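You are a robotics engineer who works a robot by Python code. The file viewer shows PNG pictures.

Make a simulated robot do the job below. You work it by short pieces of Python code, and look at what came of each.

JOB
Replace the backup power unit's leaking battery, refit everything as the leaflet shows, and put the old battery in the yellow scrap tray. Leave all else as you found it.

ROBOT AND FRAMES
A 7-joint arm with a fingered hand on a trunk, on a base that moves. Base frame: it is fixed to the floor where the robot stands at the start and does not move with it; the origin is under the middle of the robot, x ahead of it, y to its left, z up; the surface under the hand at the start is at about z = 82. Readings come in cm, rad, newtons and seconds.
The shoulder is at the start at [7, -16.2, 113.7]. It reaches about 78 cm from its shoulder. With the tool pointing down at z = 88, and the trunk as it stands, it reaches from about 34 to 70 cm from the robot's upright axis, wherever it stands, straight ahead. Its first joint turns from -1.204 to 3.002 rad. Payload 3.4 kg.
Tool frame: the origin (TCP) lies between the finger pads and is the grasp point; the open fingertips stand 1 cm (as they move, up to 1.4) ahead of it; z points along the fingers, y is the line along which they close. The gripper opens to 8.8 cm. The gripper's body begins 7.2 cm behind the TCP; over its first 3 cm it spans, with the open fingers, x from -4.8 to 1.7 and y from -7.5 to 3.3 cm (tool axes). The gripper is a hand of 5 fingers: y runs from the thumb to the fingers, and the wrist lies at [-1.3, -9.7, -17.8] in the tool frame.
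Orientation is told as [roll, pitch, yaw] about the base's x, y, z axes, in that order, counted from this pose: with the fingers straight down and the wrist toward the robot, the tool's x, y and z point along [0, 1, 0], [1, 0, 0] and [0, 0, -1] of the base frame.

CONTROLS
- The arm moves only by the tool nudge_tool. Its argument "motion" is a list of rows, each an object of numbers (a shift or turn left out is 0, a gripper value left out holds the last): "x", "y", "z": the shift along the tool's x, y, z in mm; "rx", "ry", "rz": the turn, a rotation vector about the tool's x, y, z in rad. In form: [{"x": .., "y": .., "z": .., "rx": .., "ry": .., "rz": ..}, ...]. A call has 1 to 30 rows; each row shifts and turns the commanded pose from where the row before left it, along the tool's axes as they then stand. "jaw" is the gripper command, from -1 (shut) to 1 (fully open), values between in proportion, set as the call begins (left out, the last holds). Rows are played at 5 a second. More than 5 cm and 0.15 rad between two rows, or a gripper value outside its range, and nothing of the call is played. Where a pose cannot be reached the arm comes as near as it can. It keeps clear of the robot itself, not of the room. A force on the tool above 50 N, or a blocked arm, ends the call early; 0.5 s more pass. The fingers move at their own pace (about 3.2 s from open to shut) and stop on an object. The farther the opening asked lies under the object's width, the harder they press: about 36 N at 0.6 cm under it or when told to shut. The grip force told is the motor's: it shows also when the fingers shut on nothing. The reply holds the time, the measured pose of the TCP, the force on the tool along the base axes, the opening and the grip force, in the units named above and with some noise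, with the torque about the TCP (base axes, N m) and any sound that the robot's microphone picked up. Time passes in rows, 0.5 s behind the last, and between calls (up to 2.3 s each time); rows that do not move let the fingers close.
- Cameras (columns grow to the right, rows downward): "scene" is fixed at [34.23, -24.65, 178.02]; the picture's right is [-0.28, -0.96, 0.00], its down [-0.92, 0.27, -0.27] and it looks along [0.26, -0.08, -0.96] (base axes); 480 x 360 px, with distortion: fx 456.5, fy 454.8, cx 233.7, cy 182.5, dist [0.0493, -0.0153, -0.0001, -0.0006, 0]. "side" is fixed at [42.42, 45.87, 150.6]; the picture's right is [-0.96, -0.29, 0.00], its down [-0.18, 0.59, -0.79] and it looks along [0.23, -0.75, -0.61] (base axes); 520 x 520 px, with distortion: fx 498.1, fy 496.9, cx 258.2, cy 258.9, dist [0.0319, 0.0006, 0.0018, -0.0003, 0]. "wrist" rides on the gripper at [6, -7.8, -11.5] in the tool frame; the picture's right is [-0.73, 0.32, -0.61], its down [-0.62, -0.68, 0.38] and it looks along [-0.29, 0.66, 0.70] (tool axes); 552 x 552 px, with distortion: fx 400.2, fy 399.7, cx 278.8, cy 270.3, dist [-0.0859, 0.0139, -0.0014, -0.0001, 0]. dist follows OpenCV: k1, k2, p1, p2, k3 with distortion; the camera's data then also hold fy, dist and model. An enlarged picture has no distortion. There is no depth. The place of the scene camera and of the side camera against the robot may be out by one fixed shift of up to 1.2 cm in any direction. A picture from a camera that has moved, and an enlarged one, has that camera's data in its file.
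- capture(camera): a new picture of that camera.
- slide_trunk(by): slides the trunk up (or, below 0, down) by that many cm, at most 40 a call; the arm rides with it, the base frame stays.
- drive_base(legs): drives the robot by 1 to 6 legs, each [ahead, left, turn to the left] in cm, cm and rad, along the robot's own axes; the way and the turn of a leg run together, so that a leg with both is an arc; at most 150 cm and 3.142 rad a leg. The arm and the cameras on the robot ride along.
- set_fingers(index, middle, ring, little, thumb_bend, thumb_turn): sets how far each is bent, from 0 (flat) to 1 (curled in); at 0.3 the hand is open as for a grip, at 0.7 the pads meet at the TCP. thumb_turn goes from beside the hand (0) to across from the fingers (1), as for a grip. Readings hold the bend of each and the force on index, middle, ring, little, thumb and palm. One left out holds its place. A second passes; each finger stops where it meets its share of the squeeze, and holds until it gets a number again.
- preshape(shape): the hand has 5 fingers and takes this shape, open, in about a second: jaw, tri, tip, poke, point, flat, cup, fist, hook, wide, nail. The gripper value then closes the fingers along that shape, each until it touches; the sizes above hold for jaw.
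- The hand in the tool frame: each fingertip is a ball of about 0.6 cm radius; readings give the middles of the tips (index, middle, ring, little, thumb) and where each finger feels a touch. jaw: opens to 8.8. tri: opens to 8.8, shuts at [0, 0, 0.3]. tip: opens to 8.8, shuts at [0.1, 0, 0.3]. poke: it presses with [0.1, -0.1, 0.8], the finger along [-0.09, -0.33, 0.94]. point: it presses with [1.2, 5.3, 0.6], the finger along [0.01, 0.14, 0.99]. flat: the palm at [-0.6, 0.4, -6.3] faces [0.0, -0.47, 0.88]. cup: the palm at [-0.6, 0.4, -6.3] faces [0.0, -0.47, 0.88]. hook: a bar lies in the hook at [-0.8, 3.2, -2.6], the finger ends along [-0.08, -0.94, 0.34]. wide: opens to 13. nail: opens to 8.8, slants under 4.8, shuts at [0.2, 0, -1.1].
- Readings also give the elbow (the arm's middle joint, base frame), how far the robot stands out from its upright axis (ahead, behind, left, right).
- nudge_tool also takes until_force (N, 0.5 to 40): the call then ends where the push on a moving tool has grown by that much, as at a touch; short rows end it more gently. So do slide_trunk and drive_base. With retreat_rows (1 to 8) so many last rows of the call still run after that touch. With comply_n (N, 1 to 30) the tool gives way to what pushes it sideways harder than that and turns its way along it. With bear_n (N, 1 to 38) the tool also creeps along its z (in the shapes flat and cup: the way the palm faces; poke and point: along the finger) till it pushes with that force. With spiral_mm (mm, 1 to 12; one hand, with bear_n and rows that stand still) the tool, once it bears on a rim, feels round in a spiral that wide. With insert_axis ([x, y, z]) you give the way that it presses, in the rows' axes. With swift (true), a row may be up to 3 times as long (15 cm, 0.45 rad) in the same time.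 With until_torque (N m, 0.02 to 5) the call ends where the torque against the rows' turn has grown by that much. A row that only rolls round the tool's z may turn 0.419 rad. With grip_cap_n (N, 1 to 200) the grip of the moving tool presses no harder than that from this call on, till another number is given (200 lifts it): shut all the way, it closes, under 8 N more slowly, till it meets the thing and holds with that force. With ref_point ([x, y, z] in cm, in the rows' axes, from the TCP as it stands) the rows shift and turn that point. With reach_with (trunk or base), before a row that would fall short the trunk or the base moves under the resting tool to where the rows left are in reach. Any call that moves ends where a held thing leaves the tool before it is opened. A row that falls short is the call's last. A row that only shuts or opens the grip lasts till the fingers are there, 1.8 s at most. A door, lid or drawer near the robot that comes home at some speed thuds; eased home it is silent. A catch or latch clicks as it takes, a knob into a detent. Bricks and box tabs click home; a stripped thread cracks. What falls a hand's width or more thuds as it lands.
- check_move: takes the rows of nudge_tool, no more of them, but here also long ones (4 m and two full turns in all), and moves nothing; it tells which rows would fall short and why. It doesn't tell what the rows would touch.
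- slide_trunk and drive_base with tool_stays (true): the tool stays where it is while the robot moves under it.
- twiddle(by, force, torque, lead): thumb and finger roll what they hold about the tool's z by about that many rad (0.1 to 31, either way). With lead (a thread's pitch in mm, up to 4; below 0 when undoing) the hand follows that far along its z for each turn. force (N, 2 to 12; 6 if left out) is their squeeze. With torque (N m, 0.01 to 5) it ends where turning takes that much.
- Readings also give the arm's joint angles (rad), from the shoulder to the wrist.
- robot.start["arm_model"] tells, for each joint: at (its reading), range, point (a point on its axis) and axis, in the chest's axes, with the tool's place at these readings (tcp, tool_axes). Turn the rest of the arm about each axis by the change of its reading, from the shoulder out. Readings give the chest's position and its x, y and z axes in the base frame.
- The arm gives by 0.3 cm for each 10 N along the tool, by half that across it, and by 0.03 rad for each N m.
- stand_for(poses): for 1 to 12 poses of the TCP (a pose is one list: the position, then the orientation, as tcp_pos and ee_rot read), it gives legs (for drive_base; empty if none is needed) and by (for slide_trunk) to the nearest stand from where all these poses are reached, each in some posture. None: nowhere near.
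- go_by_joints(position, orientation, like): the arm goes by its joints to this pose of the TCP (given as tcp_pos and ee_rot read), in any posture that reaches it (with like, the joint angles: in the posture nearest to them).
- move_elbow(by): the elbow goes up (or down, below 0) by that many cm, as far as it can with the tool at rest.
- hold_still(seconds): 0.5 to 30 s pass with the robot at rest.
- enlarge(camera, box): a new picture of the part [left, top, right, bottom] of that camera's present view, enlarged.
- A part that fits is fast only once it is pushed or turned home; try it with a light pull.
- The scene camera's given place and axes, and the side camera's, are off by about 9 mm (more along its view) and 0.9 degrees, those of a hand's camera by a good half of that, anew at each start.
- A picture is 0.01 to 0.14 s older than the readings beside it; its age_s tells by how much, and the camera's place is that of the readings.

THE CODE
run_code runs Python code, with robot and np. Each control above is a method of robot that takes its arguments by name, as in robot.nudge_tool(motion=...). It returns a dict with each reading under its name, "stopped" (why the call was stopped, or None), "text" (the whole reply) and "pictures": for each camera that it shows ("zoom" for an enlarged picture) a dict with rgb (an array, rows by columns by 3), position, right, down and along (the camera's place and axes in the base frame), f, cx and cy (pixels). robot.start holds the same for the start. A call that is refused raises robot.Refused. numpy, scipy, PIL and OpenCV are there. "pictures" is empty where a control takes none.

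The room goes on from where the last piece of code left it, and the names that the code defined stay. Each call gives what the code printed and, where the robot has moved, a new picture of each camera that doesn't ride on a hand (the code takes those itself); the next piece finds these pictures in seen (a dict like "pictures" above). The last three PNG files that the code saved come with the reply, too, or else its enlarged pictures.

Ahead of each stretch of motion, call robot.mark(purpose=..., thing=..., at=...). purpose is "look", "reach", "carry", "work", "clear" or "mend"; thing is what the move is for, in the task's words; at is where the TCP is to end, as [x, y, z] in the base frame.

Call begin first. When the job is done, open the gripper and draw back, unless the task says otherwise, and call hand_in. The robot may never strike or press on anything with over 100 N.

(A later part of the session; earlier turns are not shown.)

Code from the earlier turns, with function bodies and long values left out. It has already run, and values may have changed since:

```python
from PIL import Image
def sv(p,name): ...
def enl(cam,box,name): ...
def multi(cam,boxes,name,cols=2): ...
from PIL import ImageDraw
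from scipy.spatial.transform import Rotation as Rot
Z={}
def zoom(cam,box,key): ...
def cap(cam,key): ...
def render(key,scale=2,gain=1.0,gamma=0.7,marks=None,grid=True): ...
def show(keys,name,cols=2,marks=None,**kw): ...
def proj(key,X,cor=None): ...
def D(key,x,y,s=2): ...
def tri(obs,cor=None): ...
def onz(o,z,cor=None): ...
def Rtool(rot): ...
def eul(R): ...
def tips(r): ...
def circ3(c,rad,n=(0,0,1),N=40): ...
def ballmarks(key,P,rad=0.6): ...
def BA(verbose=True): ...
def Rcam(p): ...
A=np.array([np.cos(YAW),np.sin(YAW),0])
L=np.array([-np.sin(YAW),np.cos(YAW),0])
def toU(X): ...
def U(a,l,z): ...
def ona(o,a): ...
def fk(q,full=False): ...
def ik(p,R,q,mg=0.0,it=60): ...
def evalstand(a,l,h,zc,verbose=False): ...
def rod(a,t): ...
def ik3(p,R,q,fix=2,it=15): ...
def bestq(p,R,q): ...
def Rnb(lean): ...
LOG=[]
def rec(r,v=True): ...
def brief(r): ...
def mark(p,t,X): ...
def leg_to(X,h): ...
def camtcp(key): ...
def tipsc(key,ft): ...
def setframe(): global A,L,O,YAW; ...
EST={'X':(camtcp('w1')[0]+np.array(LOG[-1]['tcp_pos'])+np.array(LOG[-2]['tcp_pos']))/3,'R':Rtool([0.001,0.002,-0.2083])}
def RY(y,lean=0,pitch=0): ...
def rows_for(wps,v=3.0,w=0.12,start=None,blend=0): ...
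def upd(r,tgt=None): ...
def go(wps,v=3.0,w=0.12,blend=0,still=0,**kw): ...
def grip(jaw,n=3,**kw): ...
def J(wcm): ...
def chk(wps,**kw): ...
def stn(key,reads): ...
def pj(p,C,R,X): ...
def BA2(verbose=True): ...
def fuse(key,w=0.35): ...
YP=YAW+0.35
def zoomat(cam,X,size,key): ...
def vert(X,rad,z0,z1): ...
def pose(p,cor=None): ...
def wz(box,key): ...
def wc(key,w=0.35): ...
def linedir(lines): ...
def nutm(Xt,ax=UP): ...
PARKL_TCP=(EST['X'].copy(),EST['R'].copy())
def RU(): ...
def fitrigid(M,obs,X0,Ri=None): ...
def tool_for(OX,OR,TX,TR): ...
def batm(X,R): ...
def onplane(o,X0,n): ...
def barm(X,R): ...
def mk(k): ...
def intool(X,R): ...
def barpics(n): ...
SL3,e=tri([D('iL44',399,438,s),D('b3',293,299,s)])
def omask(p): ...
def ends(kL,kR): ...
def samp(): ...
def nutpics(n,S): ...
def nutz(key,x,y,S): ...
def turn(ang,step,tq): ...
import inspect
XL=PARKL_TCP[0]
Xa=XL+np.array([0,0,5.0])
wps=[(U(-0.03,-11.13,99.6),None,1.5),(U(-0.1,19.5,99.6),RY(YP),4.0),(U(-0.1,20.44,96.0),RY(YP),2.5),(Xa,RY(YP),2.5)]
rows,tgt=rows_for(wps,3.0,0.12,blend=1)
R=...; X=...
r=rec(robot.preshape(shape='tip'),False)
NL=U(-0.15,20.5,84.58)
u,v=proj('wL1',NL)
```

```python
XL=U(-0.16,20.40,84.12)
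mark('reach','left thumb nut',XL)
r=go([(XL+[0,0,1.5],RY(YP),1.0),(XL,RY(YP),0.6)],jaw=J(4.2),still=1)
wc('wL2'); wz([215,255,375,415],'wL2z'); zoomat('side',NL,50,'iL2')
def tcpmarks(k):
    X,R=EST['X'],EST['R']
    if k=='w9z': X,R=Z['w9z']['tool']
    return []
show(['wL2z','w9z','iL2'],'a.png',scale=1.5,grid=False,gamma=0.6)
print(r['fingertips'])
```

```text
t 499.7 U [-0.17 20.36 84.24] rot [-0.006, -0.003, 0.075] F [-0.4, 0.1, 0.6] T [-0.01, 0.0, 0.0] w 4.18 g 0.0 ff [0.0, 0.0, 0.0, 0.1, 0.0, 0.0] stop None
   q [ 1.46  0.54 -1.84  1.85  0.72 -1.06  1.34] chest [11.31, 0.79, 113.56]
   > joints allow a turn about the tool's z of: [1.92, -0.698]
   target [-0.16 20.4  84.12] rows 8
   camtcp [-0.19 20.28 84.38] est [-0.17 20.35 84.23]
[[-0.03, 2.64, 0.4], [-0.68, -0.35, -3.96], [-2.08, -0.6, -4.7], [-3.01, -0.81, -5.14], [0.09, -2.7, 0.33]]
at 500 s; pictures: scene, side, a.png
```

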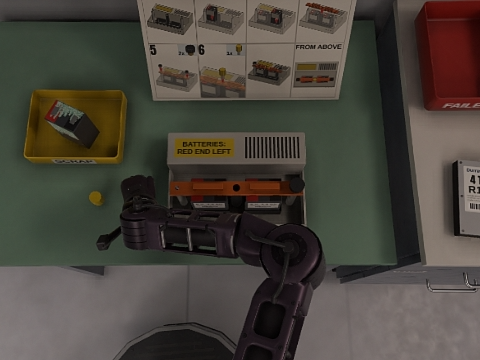

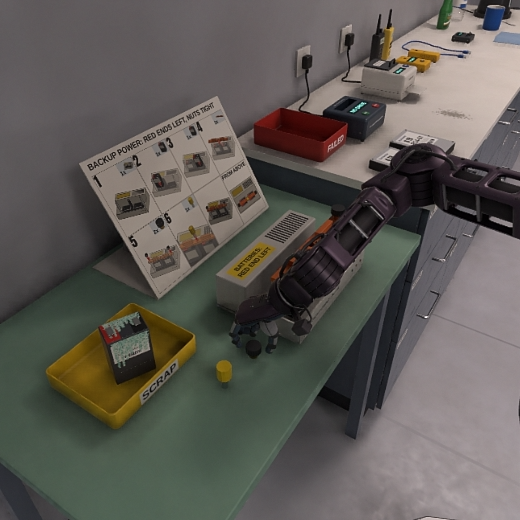

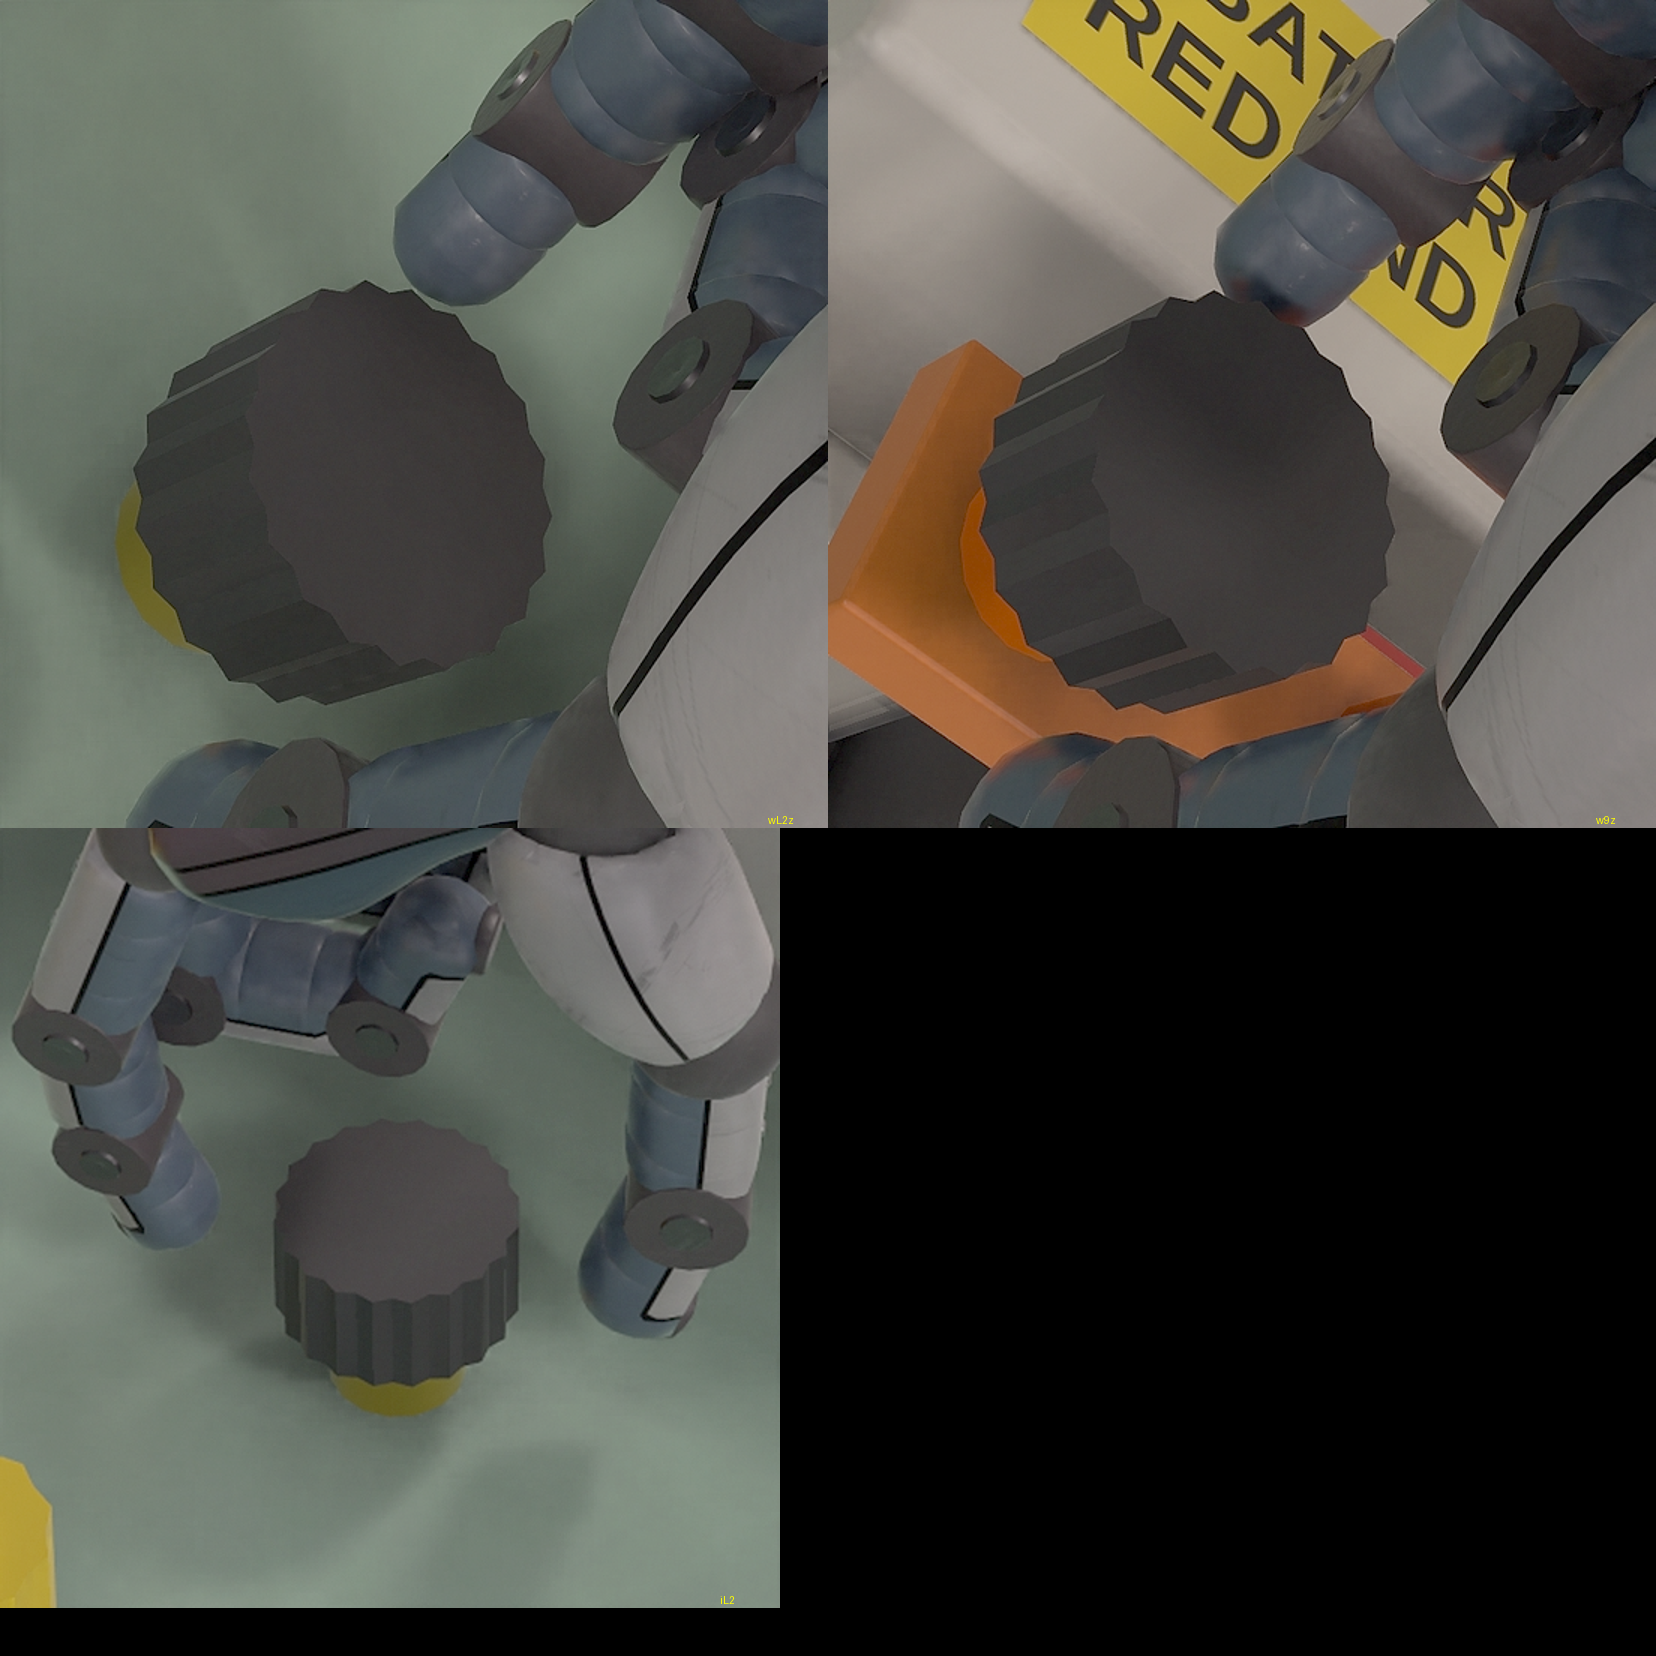

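```python
Xg=EST['X']+EST['R']@np.array([0.14,0,0.03])
r=go([(Xg,None)],still=7,jaw=-1,grip_cap_n=12)
print(r['fingertips'])
wc('wL3'); wz([215,255,375,415],'wL3z'); zoomat('side',NL,50,'iL3')
show(['wL3z','iL3'],'a.png',scale=1.5,grid=False,gamma=0.6)
for i in range(76,84): print(i,np.round(toU(LOG[i]['tcp_pos']),2),LOG[i]['ee_rot'],LOG[i]['force'],LOG[i]['stopped'])
```

```text
t 501.7 U [-0.22 20.22 84.22] rot [-0.006, -0.003, 0.075] F [-0.6, -0.4, 0.3] T [0.01, -0.01, -0.03] w 2.28 g 11.5 ff [10.5, 0.1, 0.0, 0.0, 10.6, 0.1] stop None
   q [ 1.46  0.53 -1.84  1.85  0.72 -1.06  1.34] chest [11.31, 0.79, 113.56]
   > mean force: [0.13, 0.06, 0.03]
   > touch: [[0.01, 1.48, 0.29], -, -, -, [0.05, -1.41, 0.23]]
   > joints allow a turn about the tool's z of: [1.92, -0.698]
   target [-0.22 20.48 84.2 ] rows 8
[[0.01, 1.63, 0.26], [-0.72, -0.3, -4.64], [-2.09, -0.59, -5.15], [-3.01, -0.66, -5.67], [0.02, -1.81, 0.21]]
   camtcp [-0.23 20.36 84.23] est [-0.22 20.39 84.21]
76 [ 0.16 -0.14 93.91] [0.002, -0.003, -0.296] [1.2, -0.8, 2.1] stopped in row 11: the force on the tool changed by as much as was asked; the commanded pose now lies on the row's line, as far along as the tool got
77 [ 0.12 -0.16 93.75] [0.002, -0.001, -0.296] [-0.4, 0.7, 0.4] None
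78 [ -1.19 -19.97  87.92] [-0.001, 0.003, -0.279] [0.2, -0.1, -0.2] None
79 [ -1.12 -19.92  87.96] [-0.001, 0.003, -0.277] [0.1, -0.3, 1.3] None
80 [ -1.05 -19.95  84.08] [-0.001, 0.003, -0.279] [0.7, -1.0, -0.3] None
81 [ -1.06 -19.95  84.11] [-0.001, 0.003, -0.277] [-0.1, -0.1, -0.1] None
82 [ -0.04 -11.14  97.91] [0.0, -0.005, 0.6] [-0.6, 0.6, -0.5] None
83 [  0.19 -11.1   96.35] [-0.001, -0.009, 0.6] [1.1, -0.6, 2.8] None
at 502 s; pictures: scene, side, a.png
```

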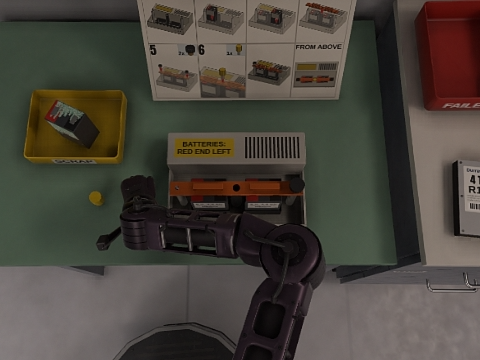

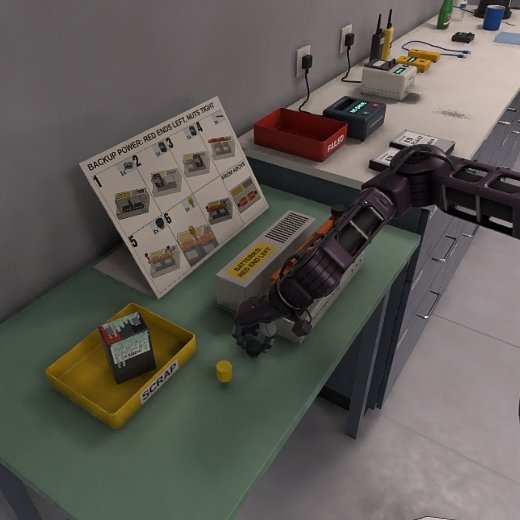

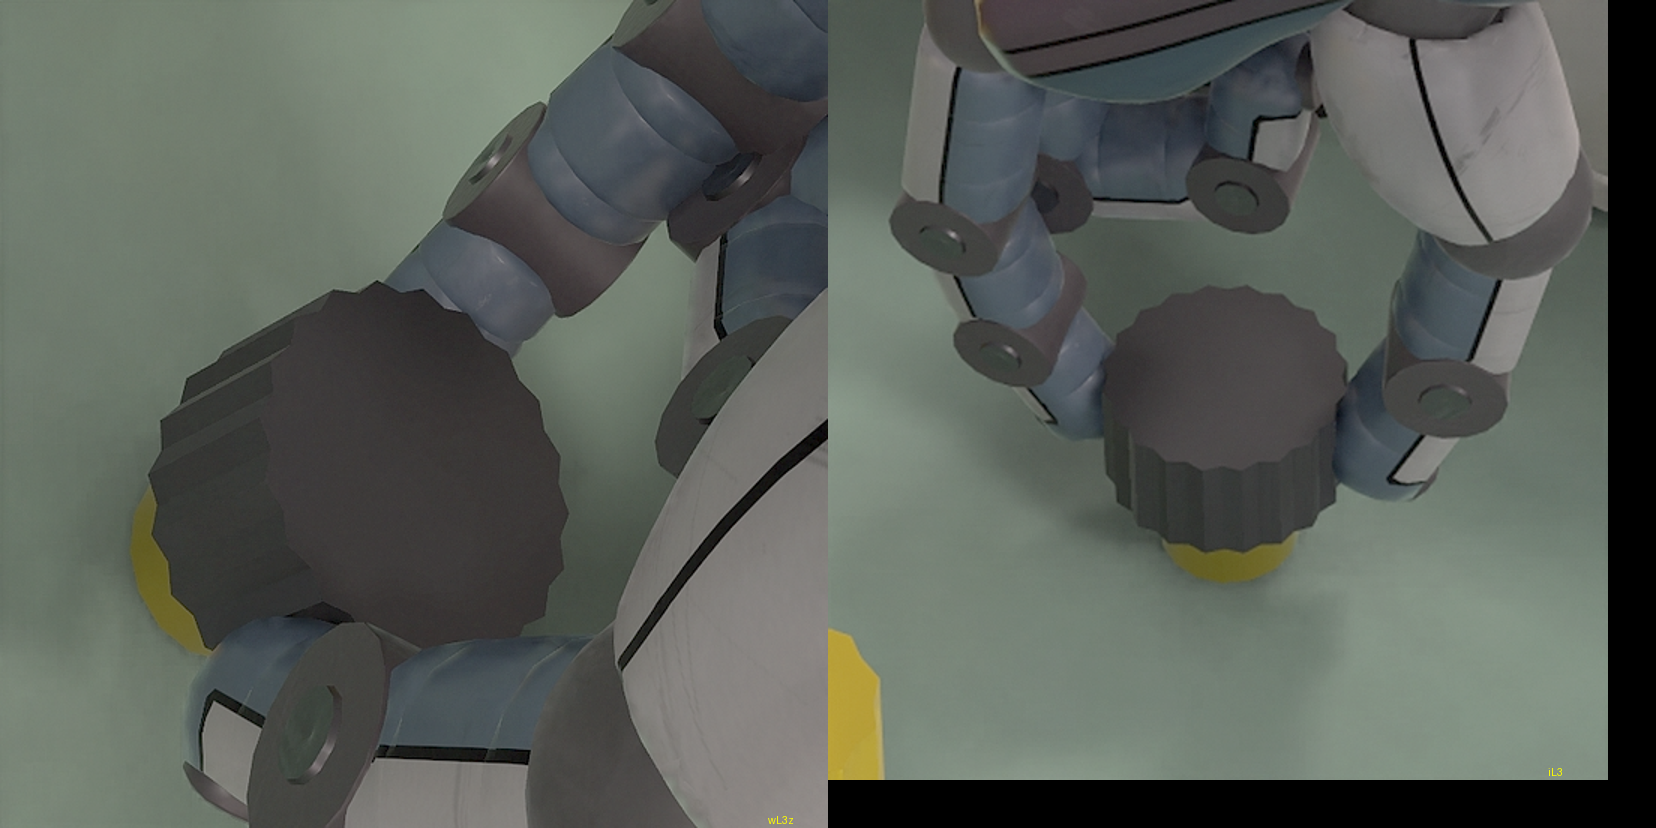

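```python
YL=0.35; RL=RY(YL)
print(toU(SL3))
Xt=np.array([SL3[0],SL3[1],97.95])-RL@np.array([0.03,-0.06,0])
mark('carry','left thumb nut',Xt+[0,0,-1.5])
X0=EST['X'].copy()
wps=[(X0+[0,0,2],None,1.0),(U(-0.1,20.2,98.6),RY(YP+0.05),3.0),(U(0,14,99.3),RY(YL-0.05),2.5),(Xt+[0,0,0.9],RL,1.5),(Xt,RL,0.5)]
chk(wps)
r=go(wps,blend=1,still=1)
nutpics('L4',SL3)
```

```text
[-0.009 11.194 95.207]
every row is in reach
fingertips at the last pose, as now bent (base frame): [[61.1, -19.6, 97.6], [59.5, -21.0, 102.6], [59.7, -22.4, 103.1], [59.9, -23.3, 103.6], [57.8, -20.8, 97.7]]
t 504.8 U [ 0.15 11.22 97.89] rot [0.002, 0.001, 0.343] F [0.5, -0.5, 0.2] T [0.02, 0.0, 0.01] w 2.28 g 11.9 ff [10.7, 0.1, 0.0, 0.1, 10.6, 0.1] stop None
   q [ 1.72  0.89 -1.69  1.95  1.3  -0.98  0.62] chest [11.25, 0.77, 113.77]
   > touch: [[-0.01, 1.38, 0.22], -, -, -, [-0.02, -1.39, 0.18]]
   > joints allow a turn about the tool's z of: [2.094, -1.571]
   target [ 0.06 11.21 97.95] rows 15
   camtcp [ 0.13 11.18 98.02] est [ 0.1  11.2  97.96]
at 505 s; pictures: scene, side, a.png
```

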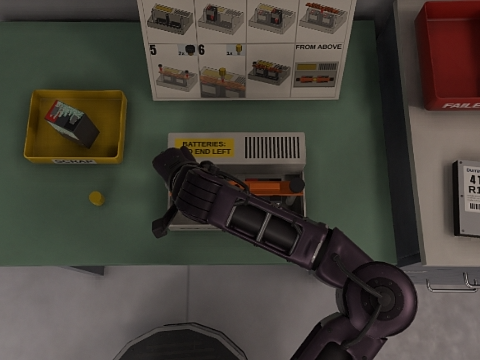

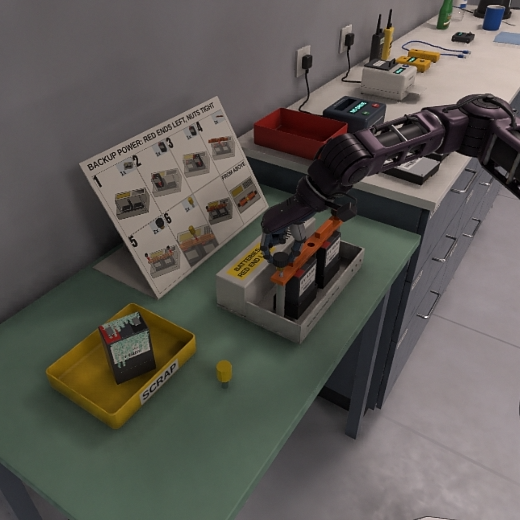

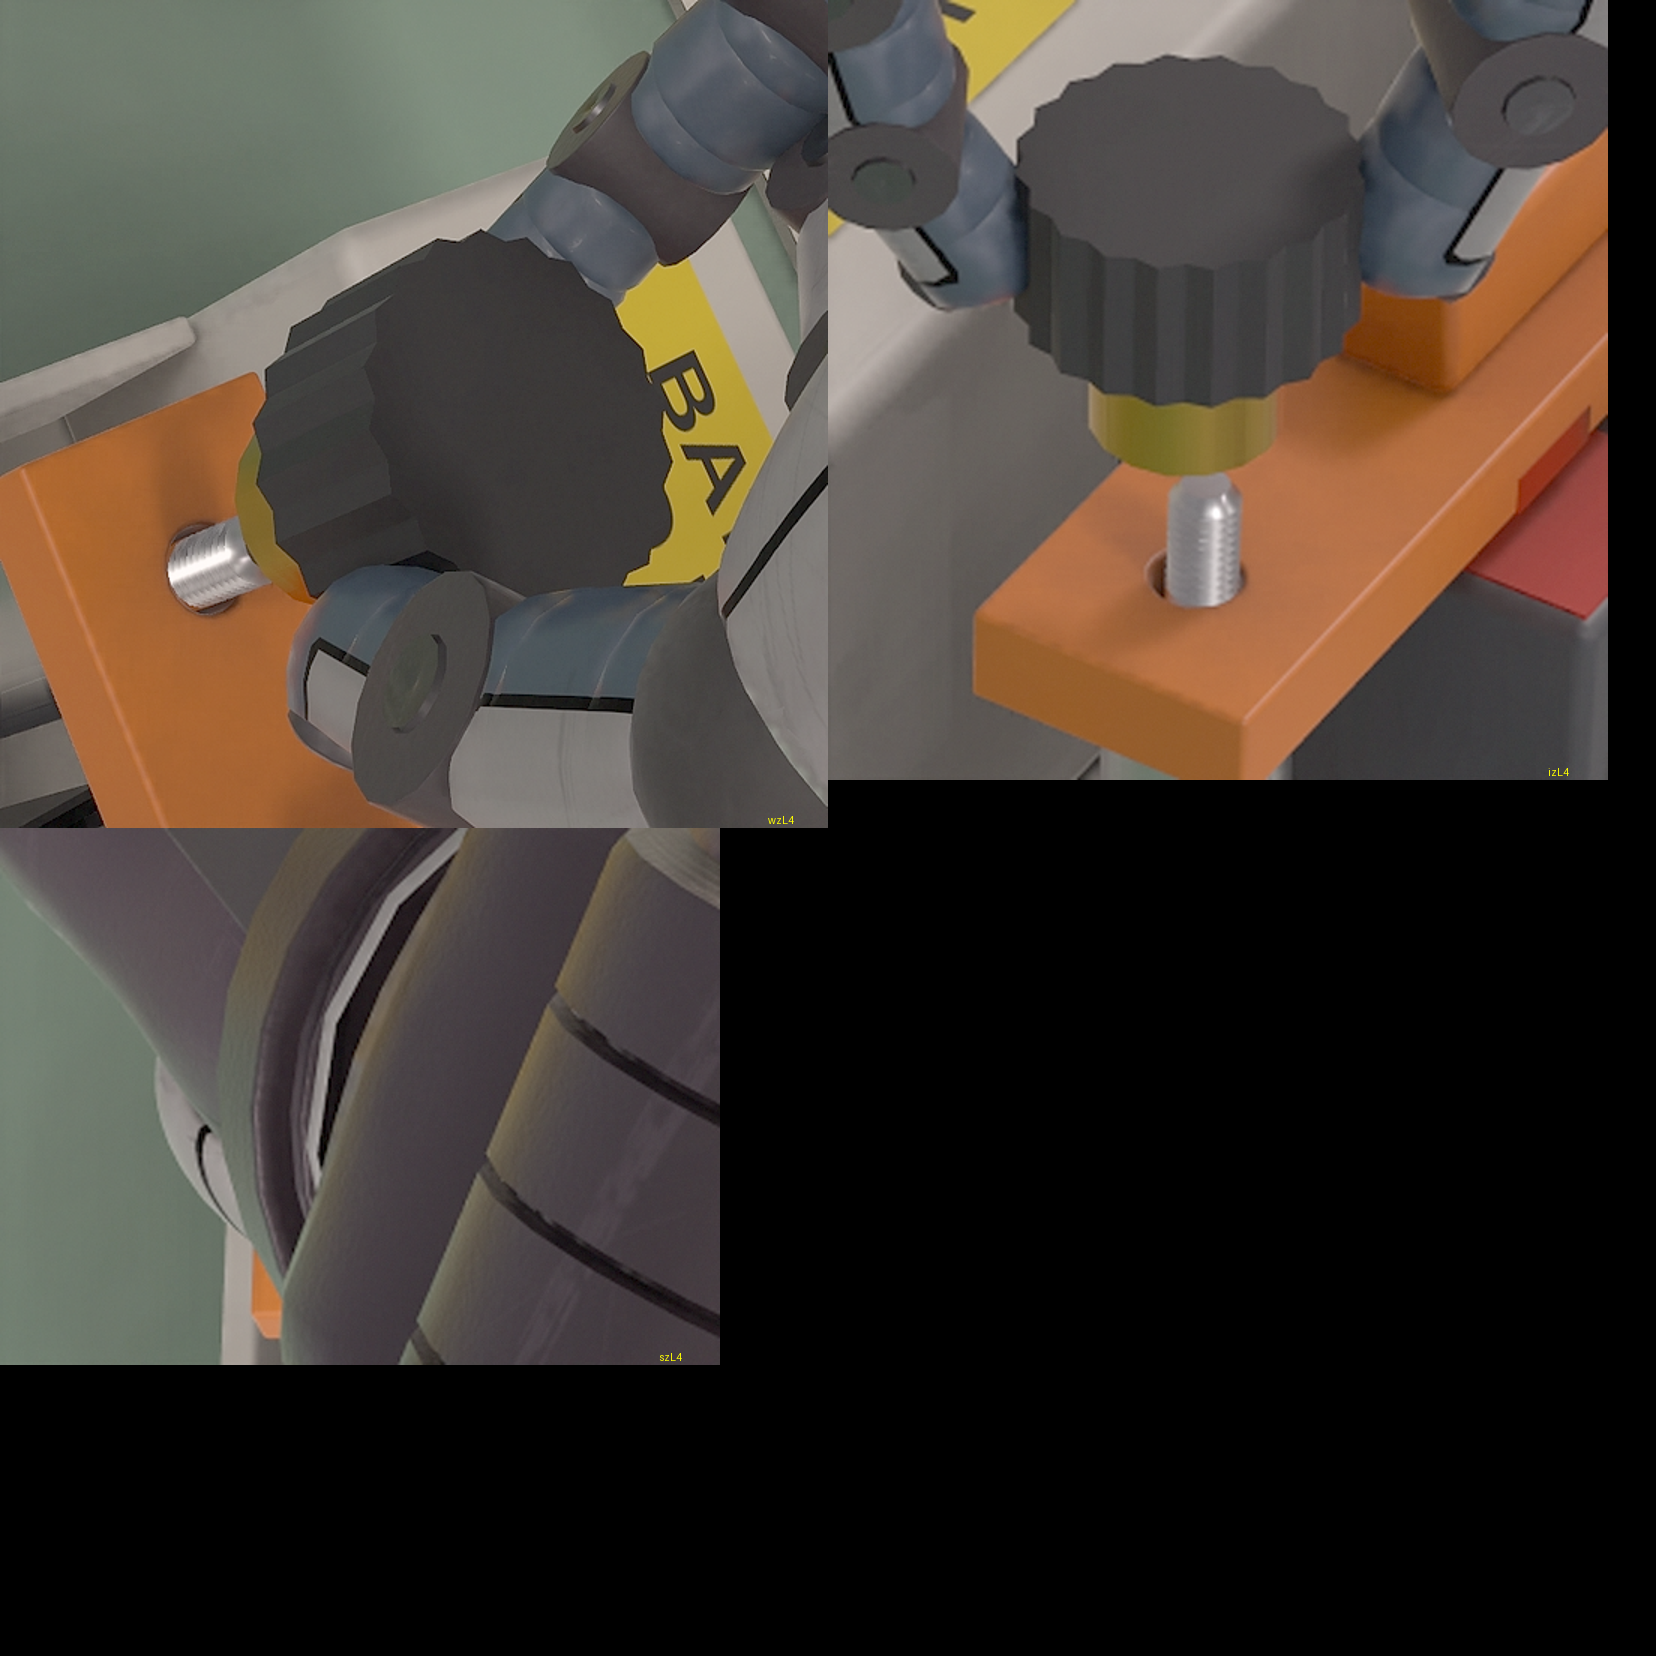

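```python
Nt,e=tri([D('wzL4',523,425,1.5),D('izL4',361,161,1.5)]); print('nut top',toU(Nt),e)
Sb,e=tri([D('wzL4',197,571,1.5),D('izL4',375,585,1.5)]); print('stud base',toU(Sb),e)
Nb=onz(D('izL4',354.5,417,1.5),Nt[2]-2.6); print('nut bottom side',toU(Nb))
St=onz(D('izL4',377.5,478,1.5),95.2); print('stud tip side',toU(St))
def mk(k):
    return [proj(k,circ3(Nt,1.37)),proj(k,circ3(Nt-[0,0,1.4],1.37)),proj(k,circ3(Nt-[0,0,2.6],0.76)),proj(k,circ3(Sb,0.3)),proj(k,circ3(Sb+[0,0,1.0],0.3))]
show(['wzL4','izL4'],'a.png',scale=1.5,grid=False,gamma=0.6,marks=mk)
```

```text
nut top [ 0.192 11.207 98.324] [0.078 0.078]
stud base [-0.032 11.121 94.017] [0.046 0.046]
nut bottom side [ 0.246 11.144 95.724]
stud tip side [ 0.004 11.153 95.2  ]
at 505 s; pictures: a.png
```

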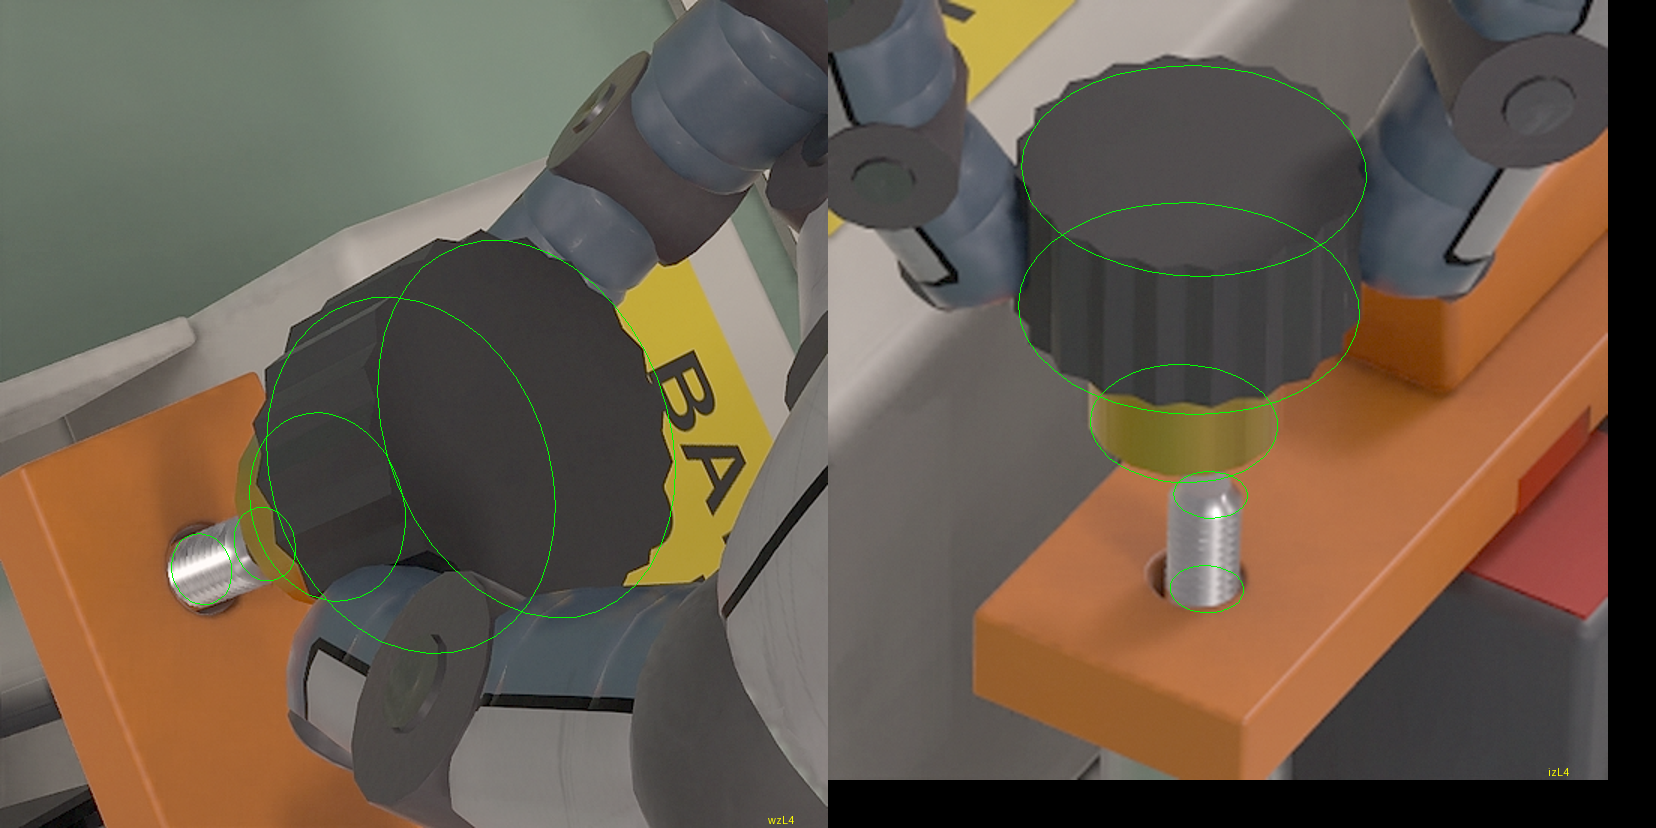

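```python
Xc=EST['X']-0.22*A-0.10*L
mark('carry','left thumb nut',Xc-[0,0,1.45])
r=go([(Xc-[0,0,0.35],None,0.2),(Xc-[0,0,1.5],None,0.1)],until_force=3.5)
print(r['fingertips'])
nutpics('L5',SL3)
```

```text
t 508.3 U [-0.08 11.08 96.52] rot [0.002, -0.001, 0.343] F [0.8, -1.0, 0.2] T [0.0, -0.04, -0.03] w 2.27 g 12.4 ff [11.7, 0.1, 0.1, 0.0, 10.7, 0.0] stop stopped in row 15: the force on the tool changed by as much as was asked; the commanded pose now lies on the row's line, as far along as the tool got
   q [ 1.71  0.9  -1.73  1.96  1.26 -0.94  0.65] chest [11.27, 0.75, 113.82]
   > touch: [[0.02, 1.41, 0.32], -, -, -, [-0.1, -1.4, 0.19]]
   > joints allow a turn about the tool's z of: [2.094, -1.571]
   > stopped in row 15: the force on the tool changed by as much as was asked; the commanded pose now lies on the row's line, as far along as the tool got
   target [-0.12 11.1  96.46] rows 15
[[0.01, 1.63, 0.26], [-0.65, -0.19, -4.87], [-2.07, -0.38, -5.47], [-3.06, -0.49, -5.91], [-0.03, -1.77, 0.24]]
   camtcp [-0.04 11.1  96.67] est [-0.07 11.09 96.57]
at 508 s; pictures: scene, side, a.png
```

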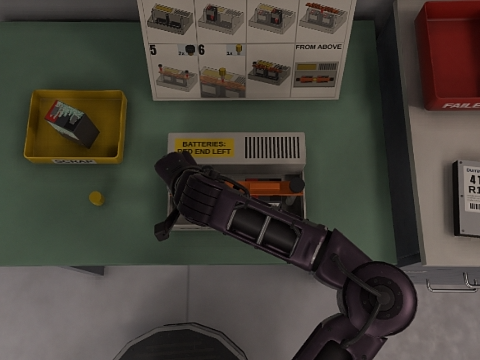

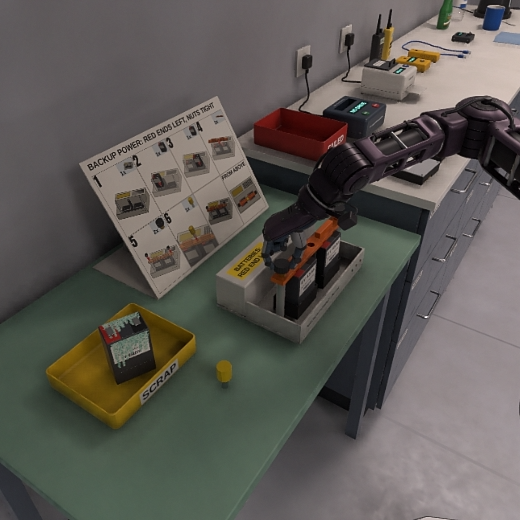

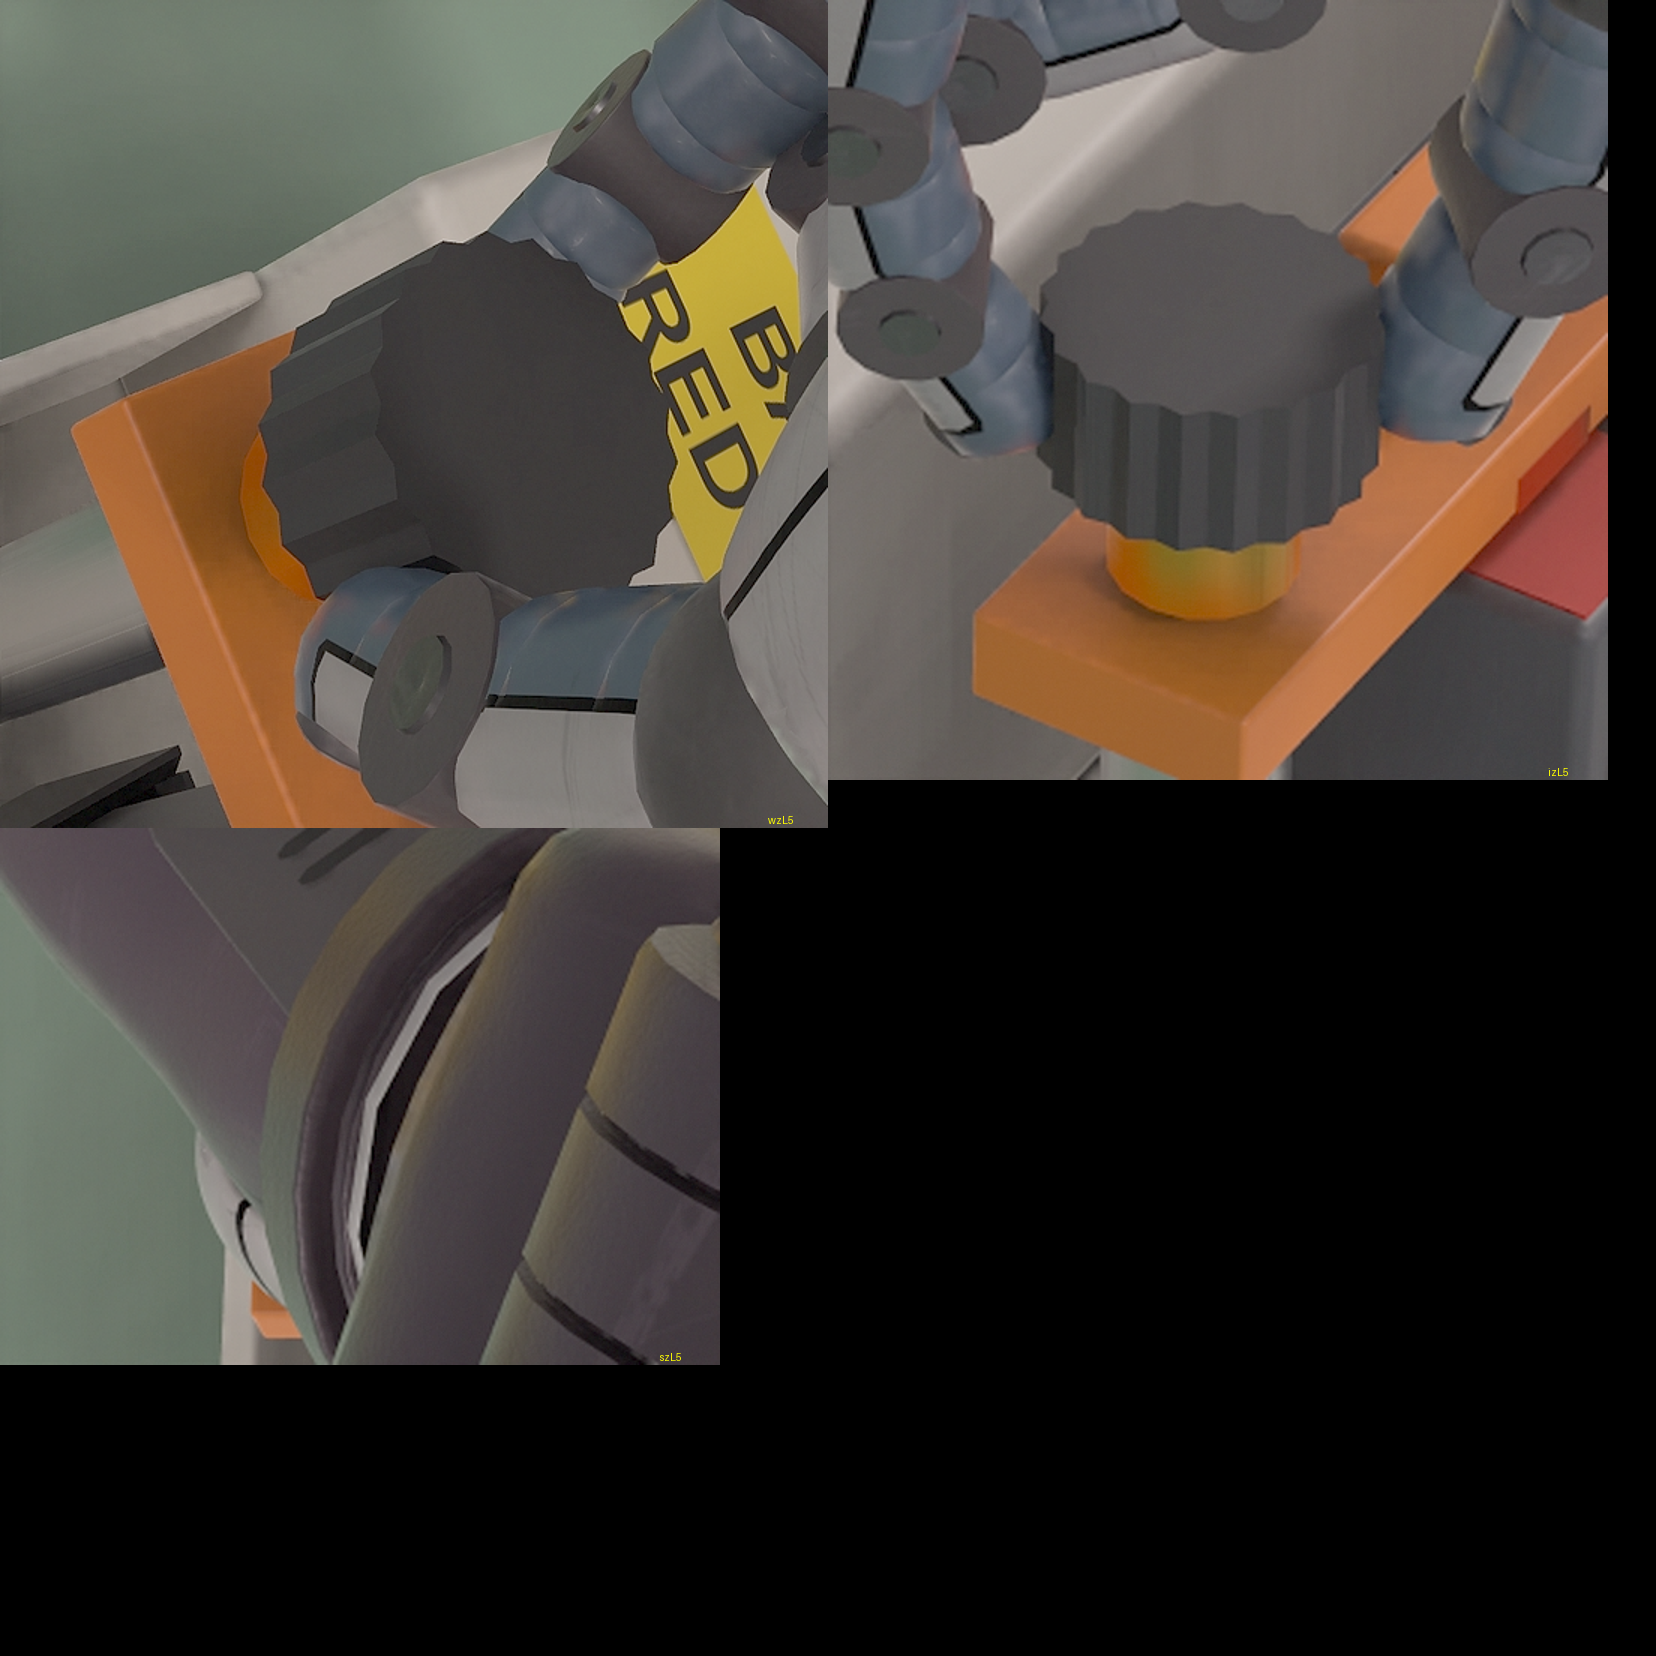

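```python
print(nutz('izL5',385,308,SL3)); print(list(Z.keys())[-60:])
```

```text
96.99783562786226
['iL52', 'iR52', 'sL52', 'sR52', 'wL52', 'wR52', 'g11', 'nr_s', 'nr_i', 'w53', 'w54', 'w54z', 'w55', 'wz55', 'iz55', 'sz55', 'w56', 'wz56', 'iz56', 'sz56', 'w57', 'wz57', 'iz57', 'sz57', 'w58', 'wz58', 'iz58', 'w59', 'wz59', 'iz59', 'w60', 'w61', 'wz61', 'nR5', 'wR6', 'wzR6', 'izR6', 'szR6', 'wzR7', 'izR7', 'wzR8', 'izR8', 'wL1', 'iL1', 'sL1', 'wL1z', 'wL2', 'wL2z', 'iL2', 'wL3', 'wL3z', 'iL3', 'wL4', 'wzL4', 'izL4', 'szL4', 'wL5', 'wzL5', 'izL5', 'szL5']
at 508 s; pictures: none, as the robot has not moved
```

```python
ks=['iz56','iz57','iz58','iz59','izR6','izR8']
ims=[render(k,scale=2.5,gamma=0.55,grid=False).crop((350,350,950,1100)) for k in ks]
out=Image.new('RGB',(1800,1500))
for i,im in enumerate(ims):
    d=ImageDraw.Draw(im); d.text((5,5),ks[i],fill=(255,255,0)); d.line([(300,0),(300,750)],fill=(0,255,0)); out.paste(im,((i%3)*600,(i//3)*750))
out.save('a.png')
```

```text
at 508 s; pictures: a.png
```

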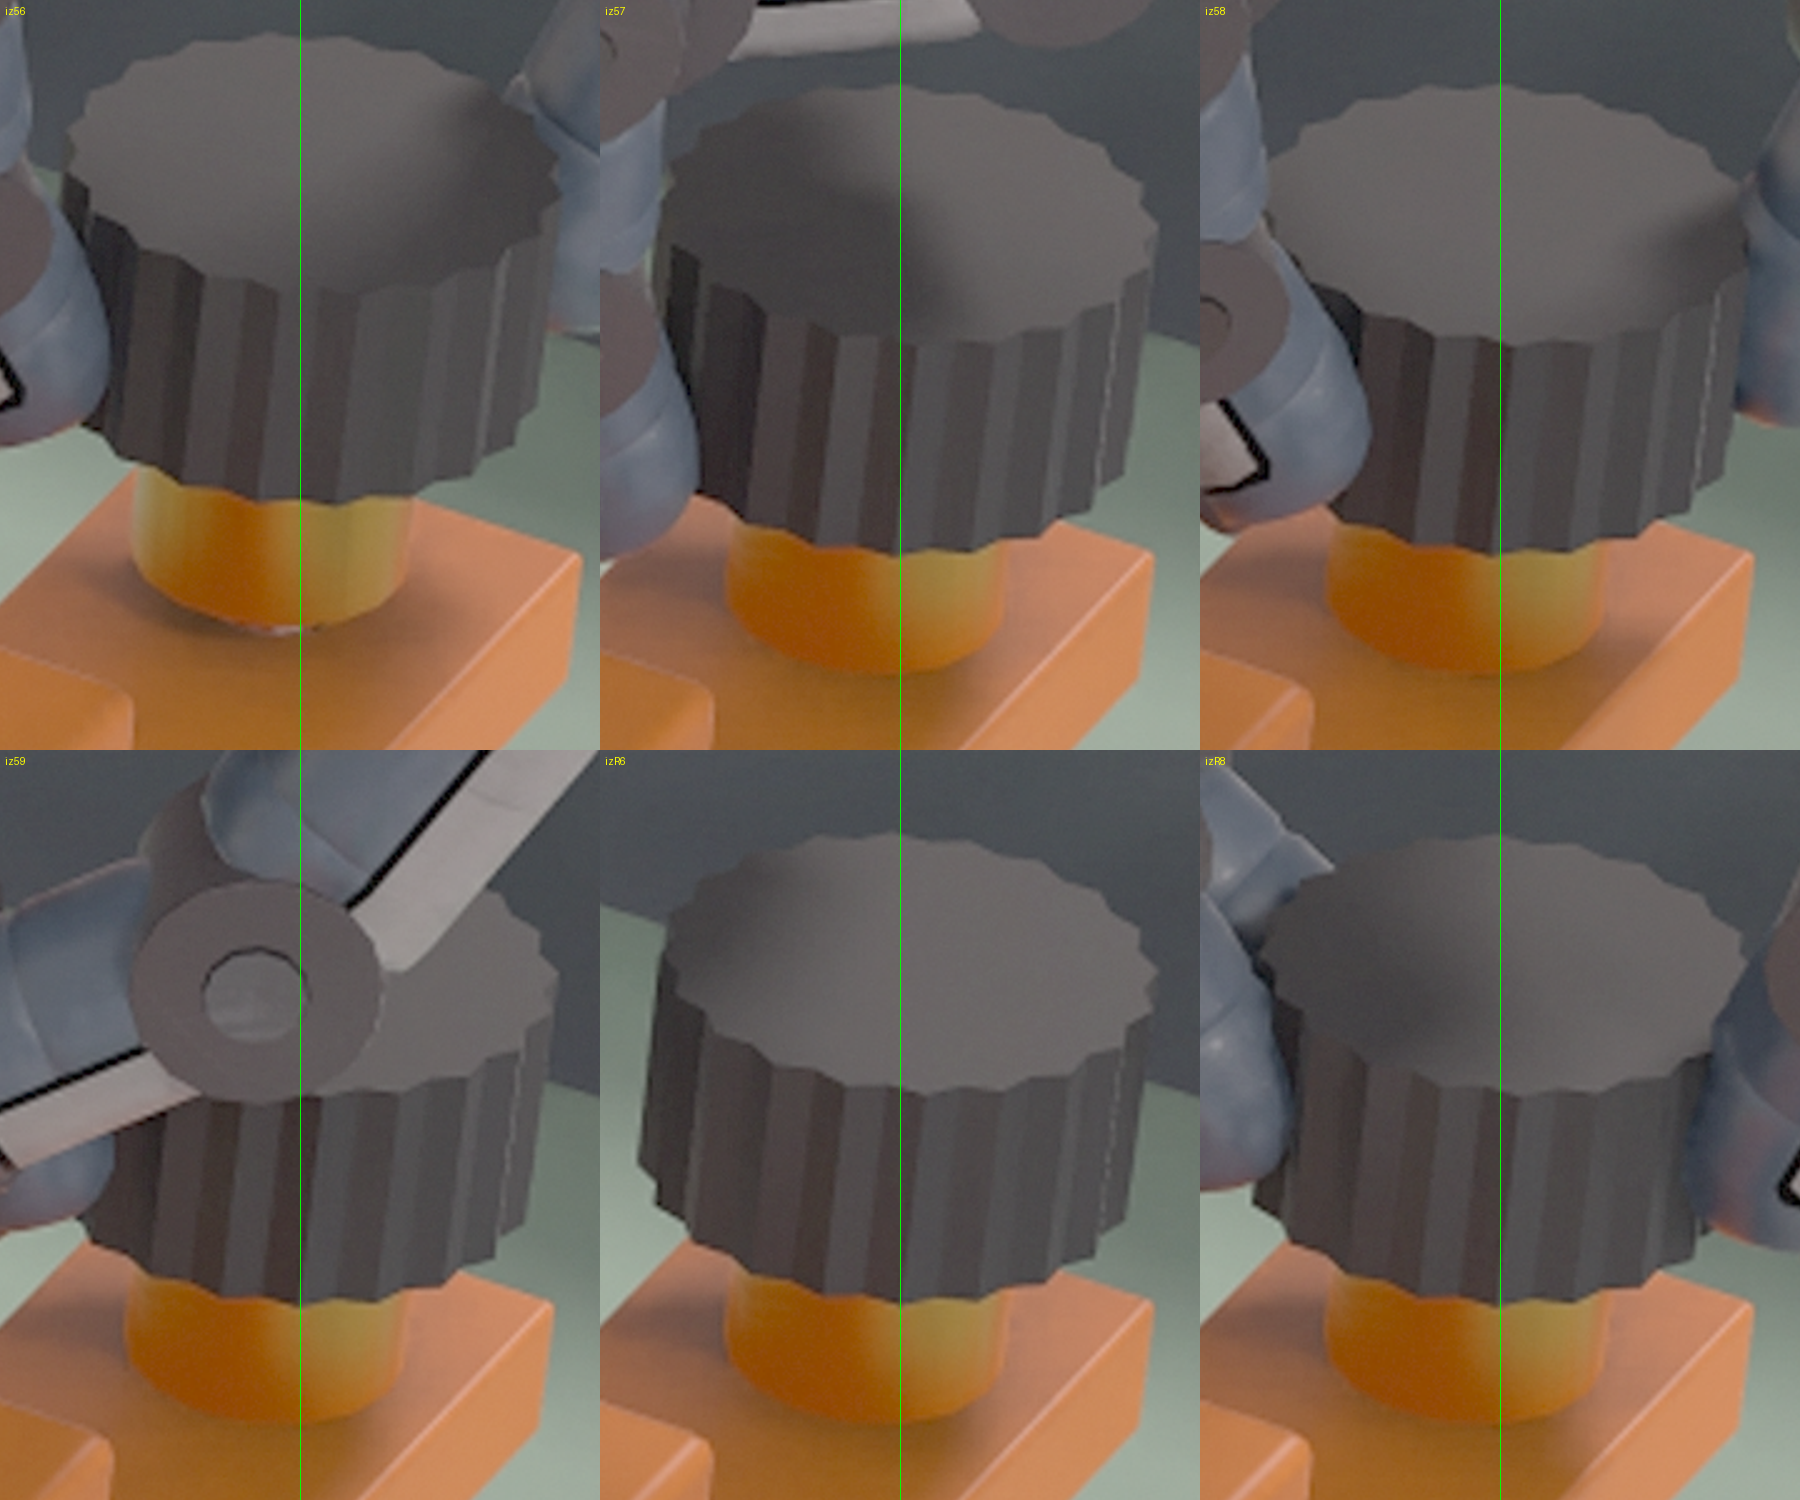

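```python
mark('work','left thumb nut',EST['X']-[0,0,0.3])
r=rec(robot.twiddle(by=24,force=8,lead=1.0,torque=0.2)); upd(r)
print(r['text'][-260:]); print(r['fingertips'])
nutpics('L6',SL3)
zoomat('side',U(0,11.17,95.5),36,'nL6')
show(['wzL6','izL6','nL0','nL6'],'a.png',scale=1.5,grid=False,gamma=0.6)
```

```text
t 586.0 U [-0.77 10.97 96.01] rot [0.0, -0.005, -0.38] F [0.5, -0.7, -0.2] T [0.0, -0.03, -0.06] w 3.57 g 0.1 ff [1.0, 0.0, 0.1, 0.1, 0.0, 0.0] stop the twist at the wrist rose to the torque asked for
   q [ 2.03  0.65 -2.16  2.07  1.06 -1.17  1.75] chest [11.27, 0.78, 113.82]
   > mean force: [-0.97, -0.49, 0.6]
   > touch: [[0.12, 1.99, 0.26], -, -, -, -]
   > fingers rolled: 14.678
   > strokes: 23
   > stopped: the twist at the wrist rose to the torque asked for
tands out: [55.2, 26.1, 26.1, 40.3]
chest position: [11.27, 0.78, 113.82]
chest axes: [[0.9802, -0.1979, -0.0011], [0.1979, 0.9802, 0.0016], [0.0007, -0.0018, 1.0]]
fingers rolled: 14.678
strokes: 23
stopped: the twist at the wrist rose to the torque asked for
[[0.02, 2.44, 0.29], [-0.74, -0.39, -4.16], [-2.13, -0.53, -5.13], [-3.1, -0.66, -5.35], [0.1, -2.29, 0.25]]
   camtcp [-0.65 10.83 96.09] est [-0.73 10.92 96.04]
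at 586 s; pictures: scene, side, a.png
```

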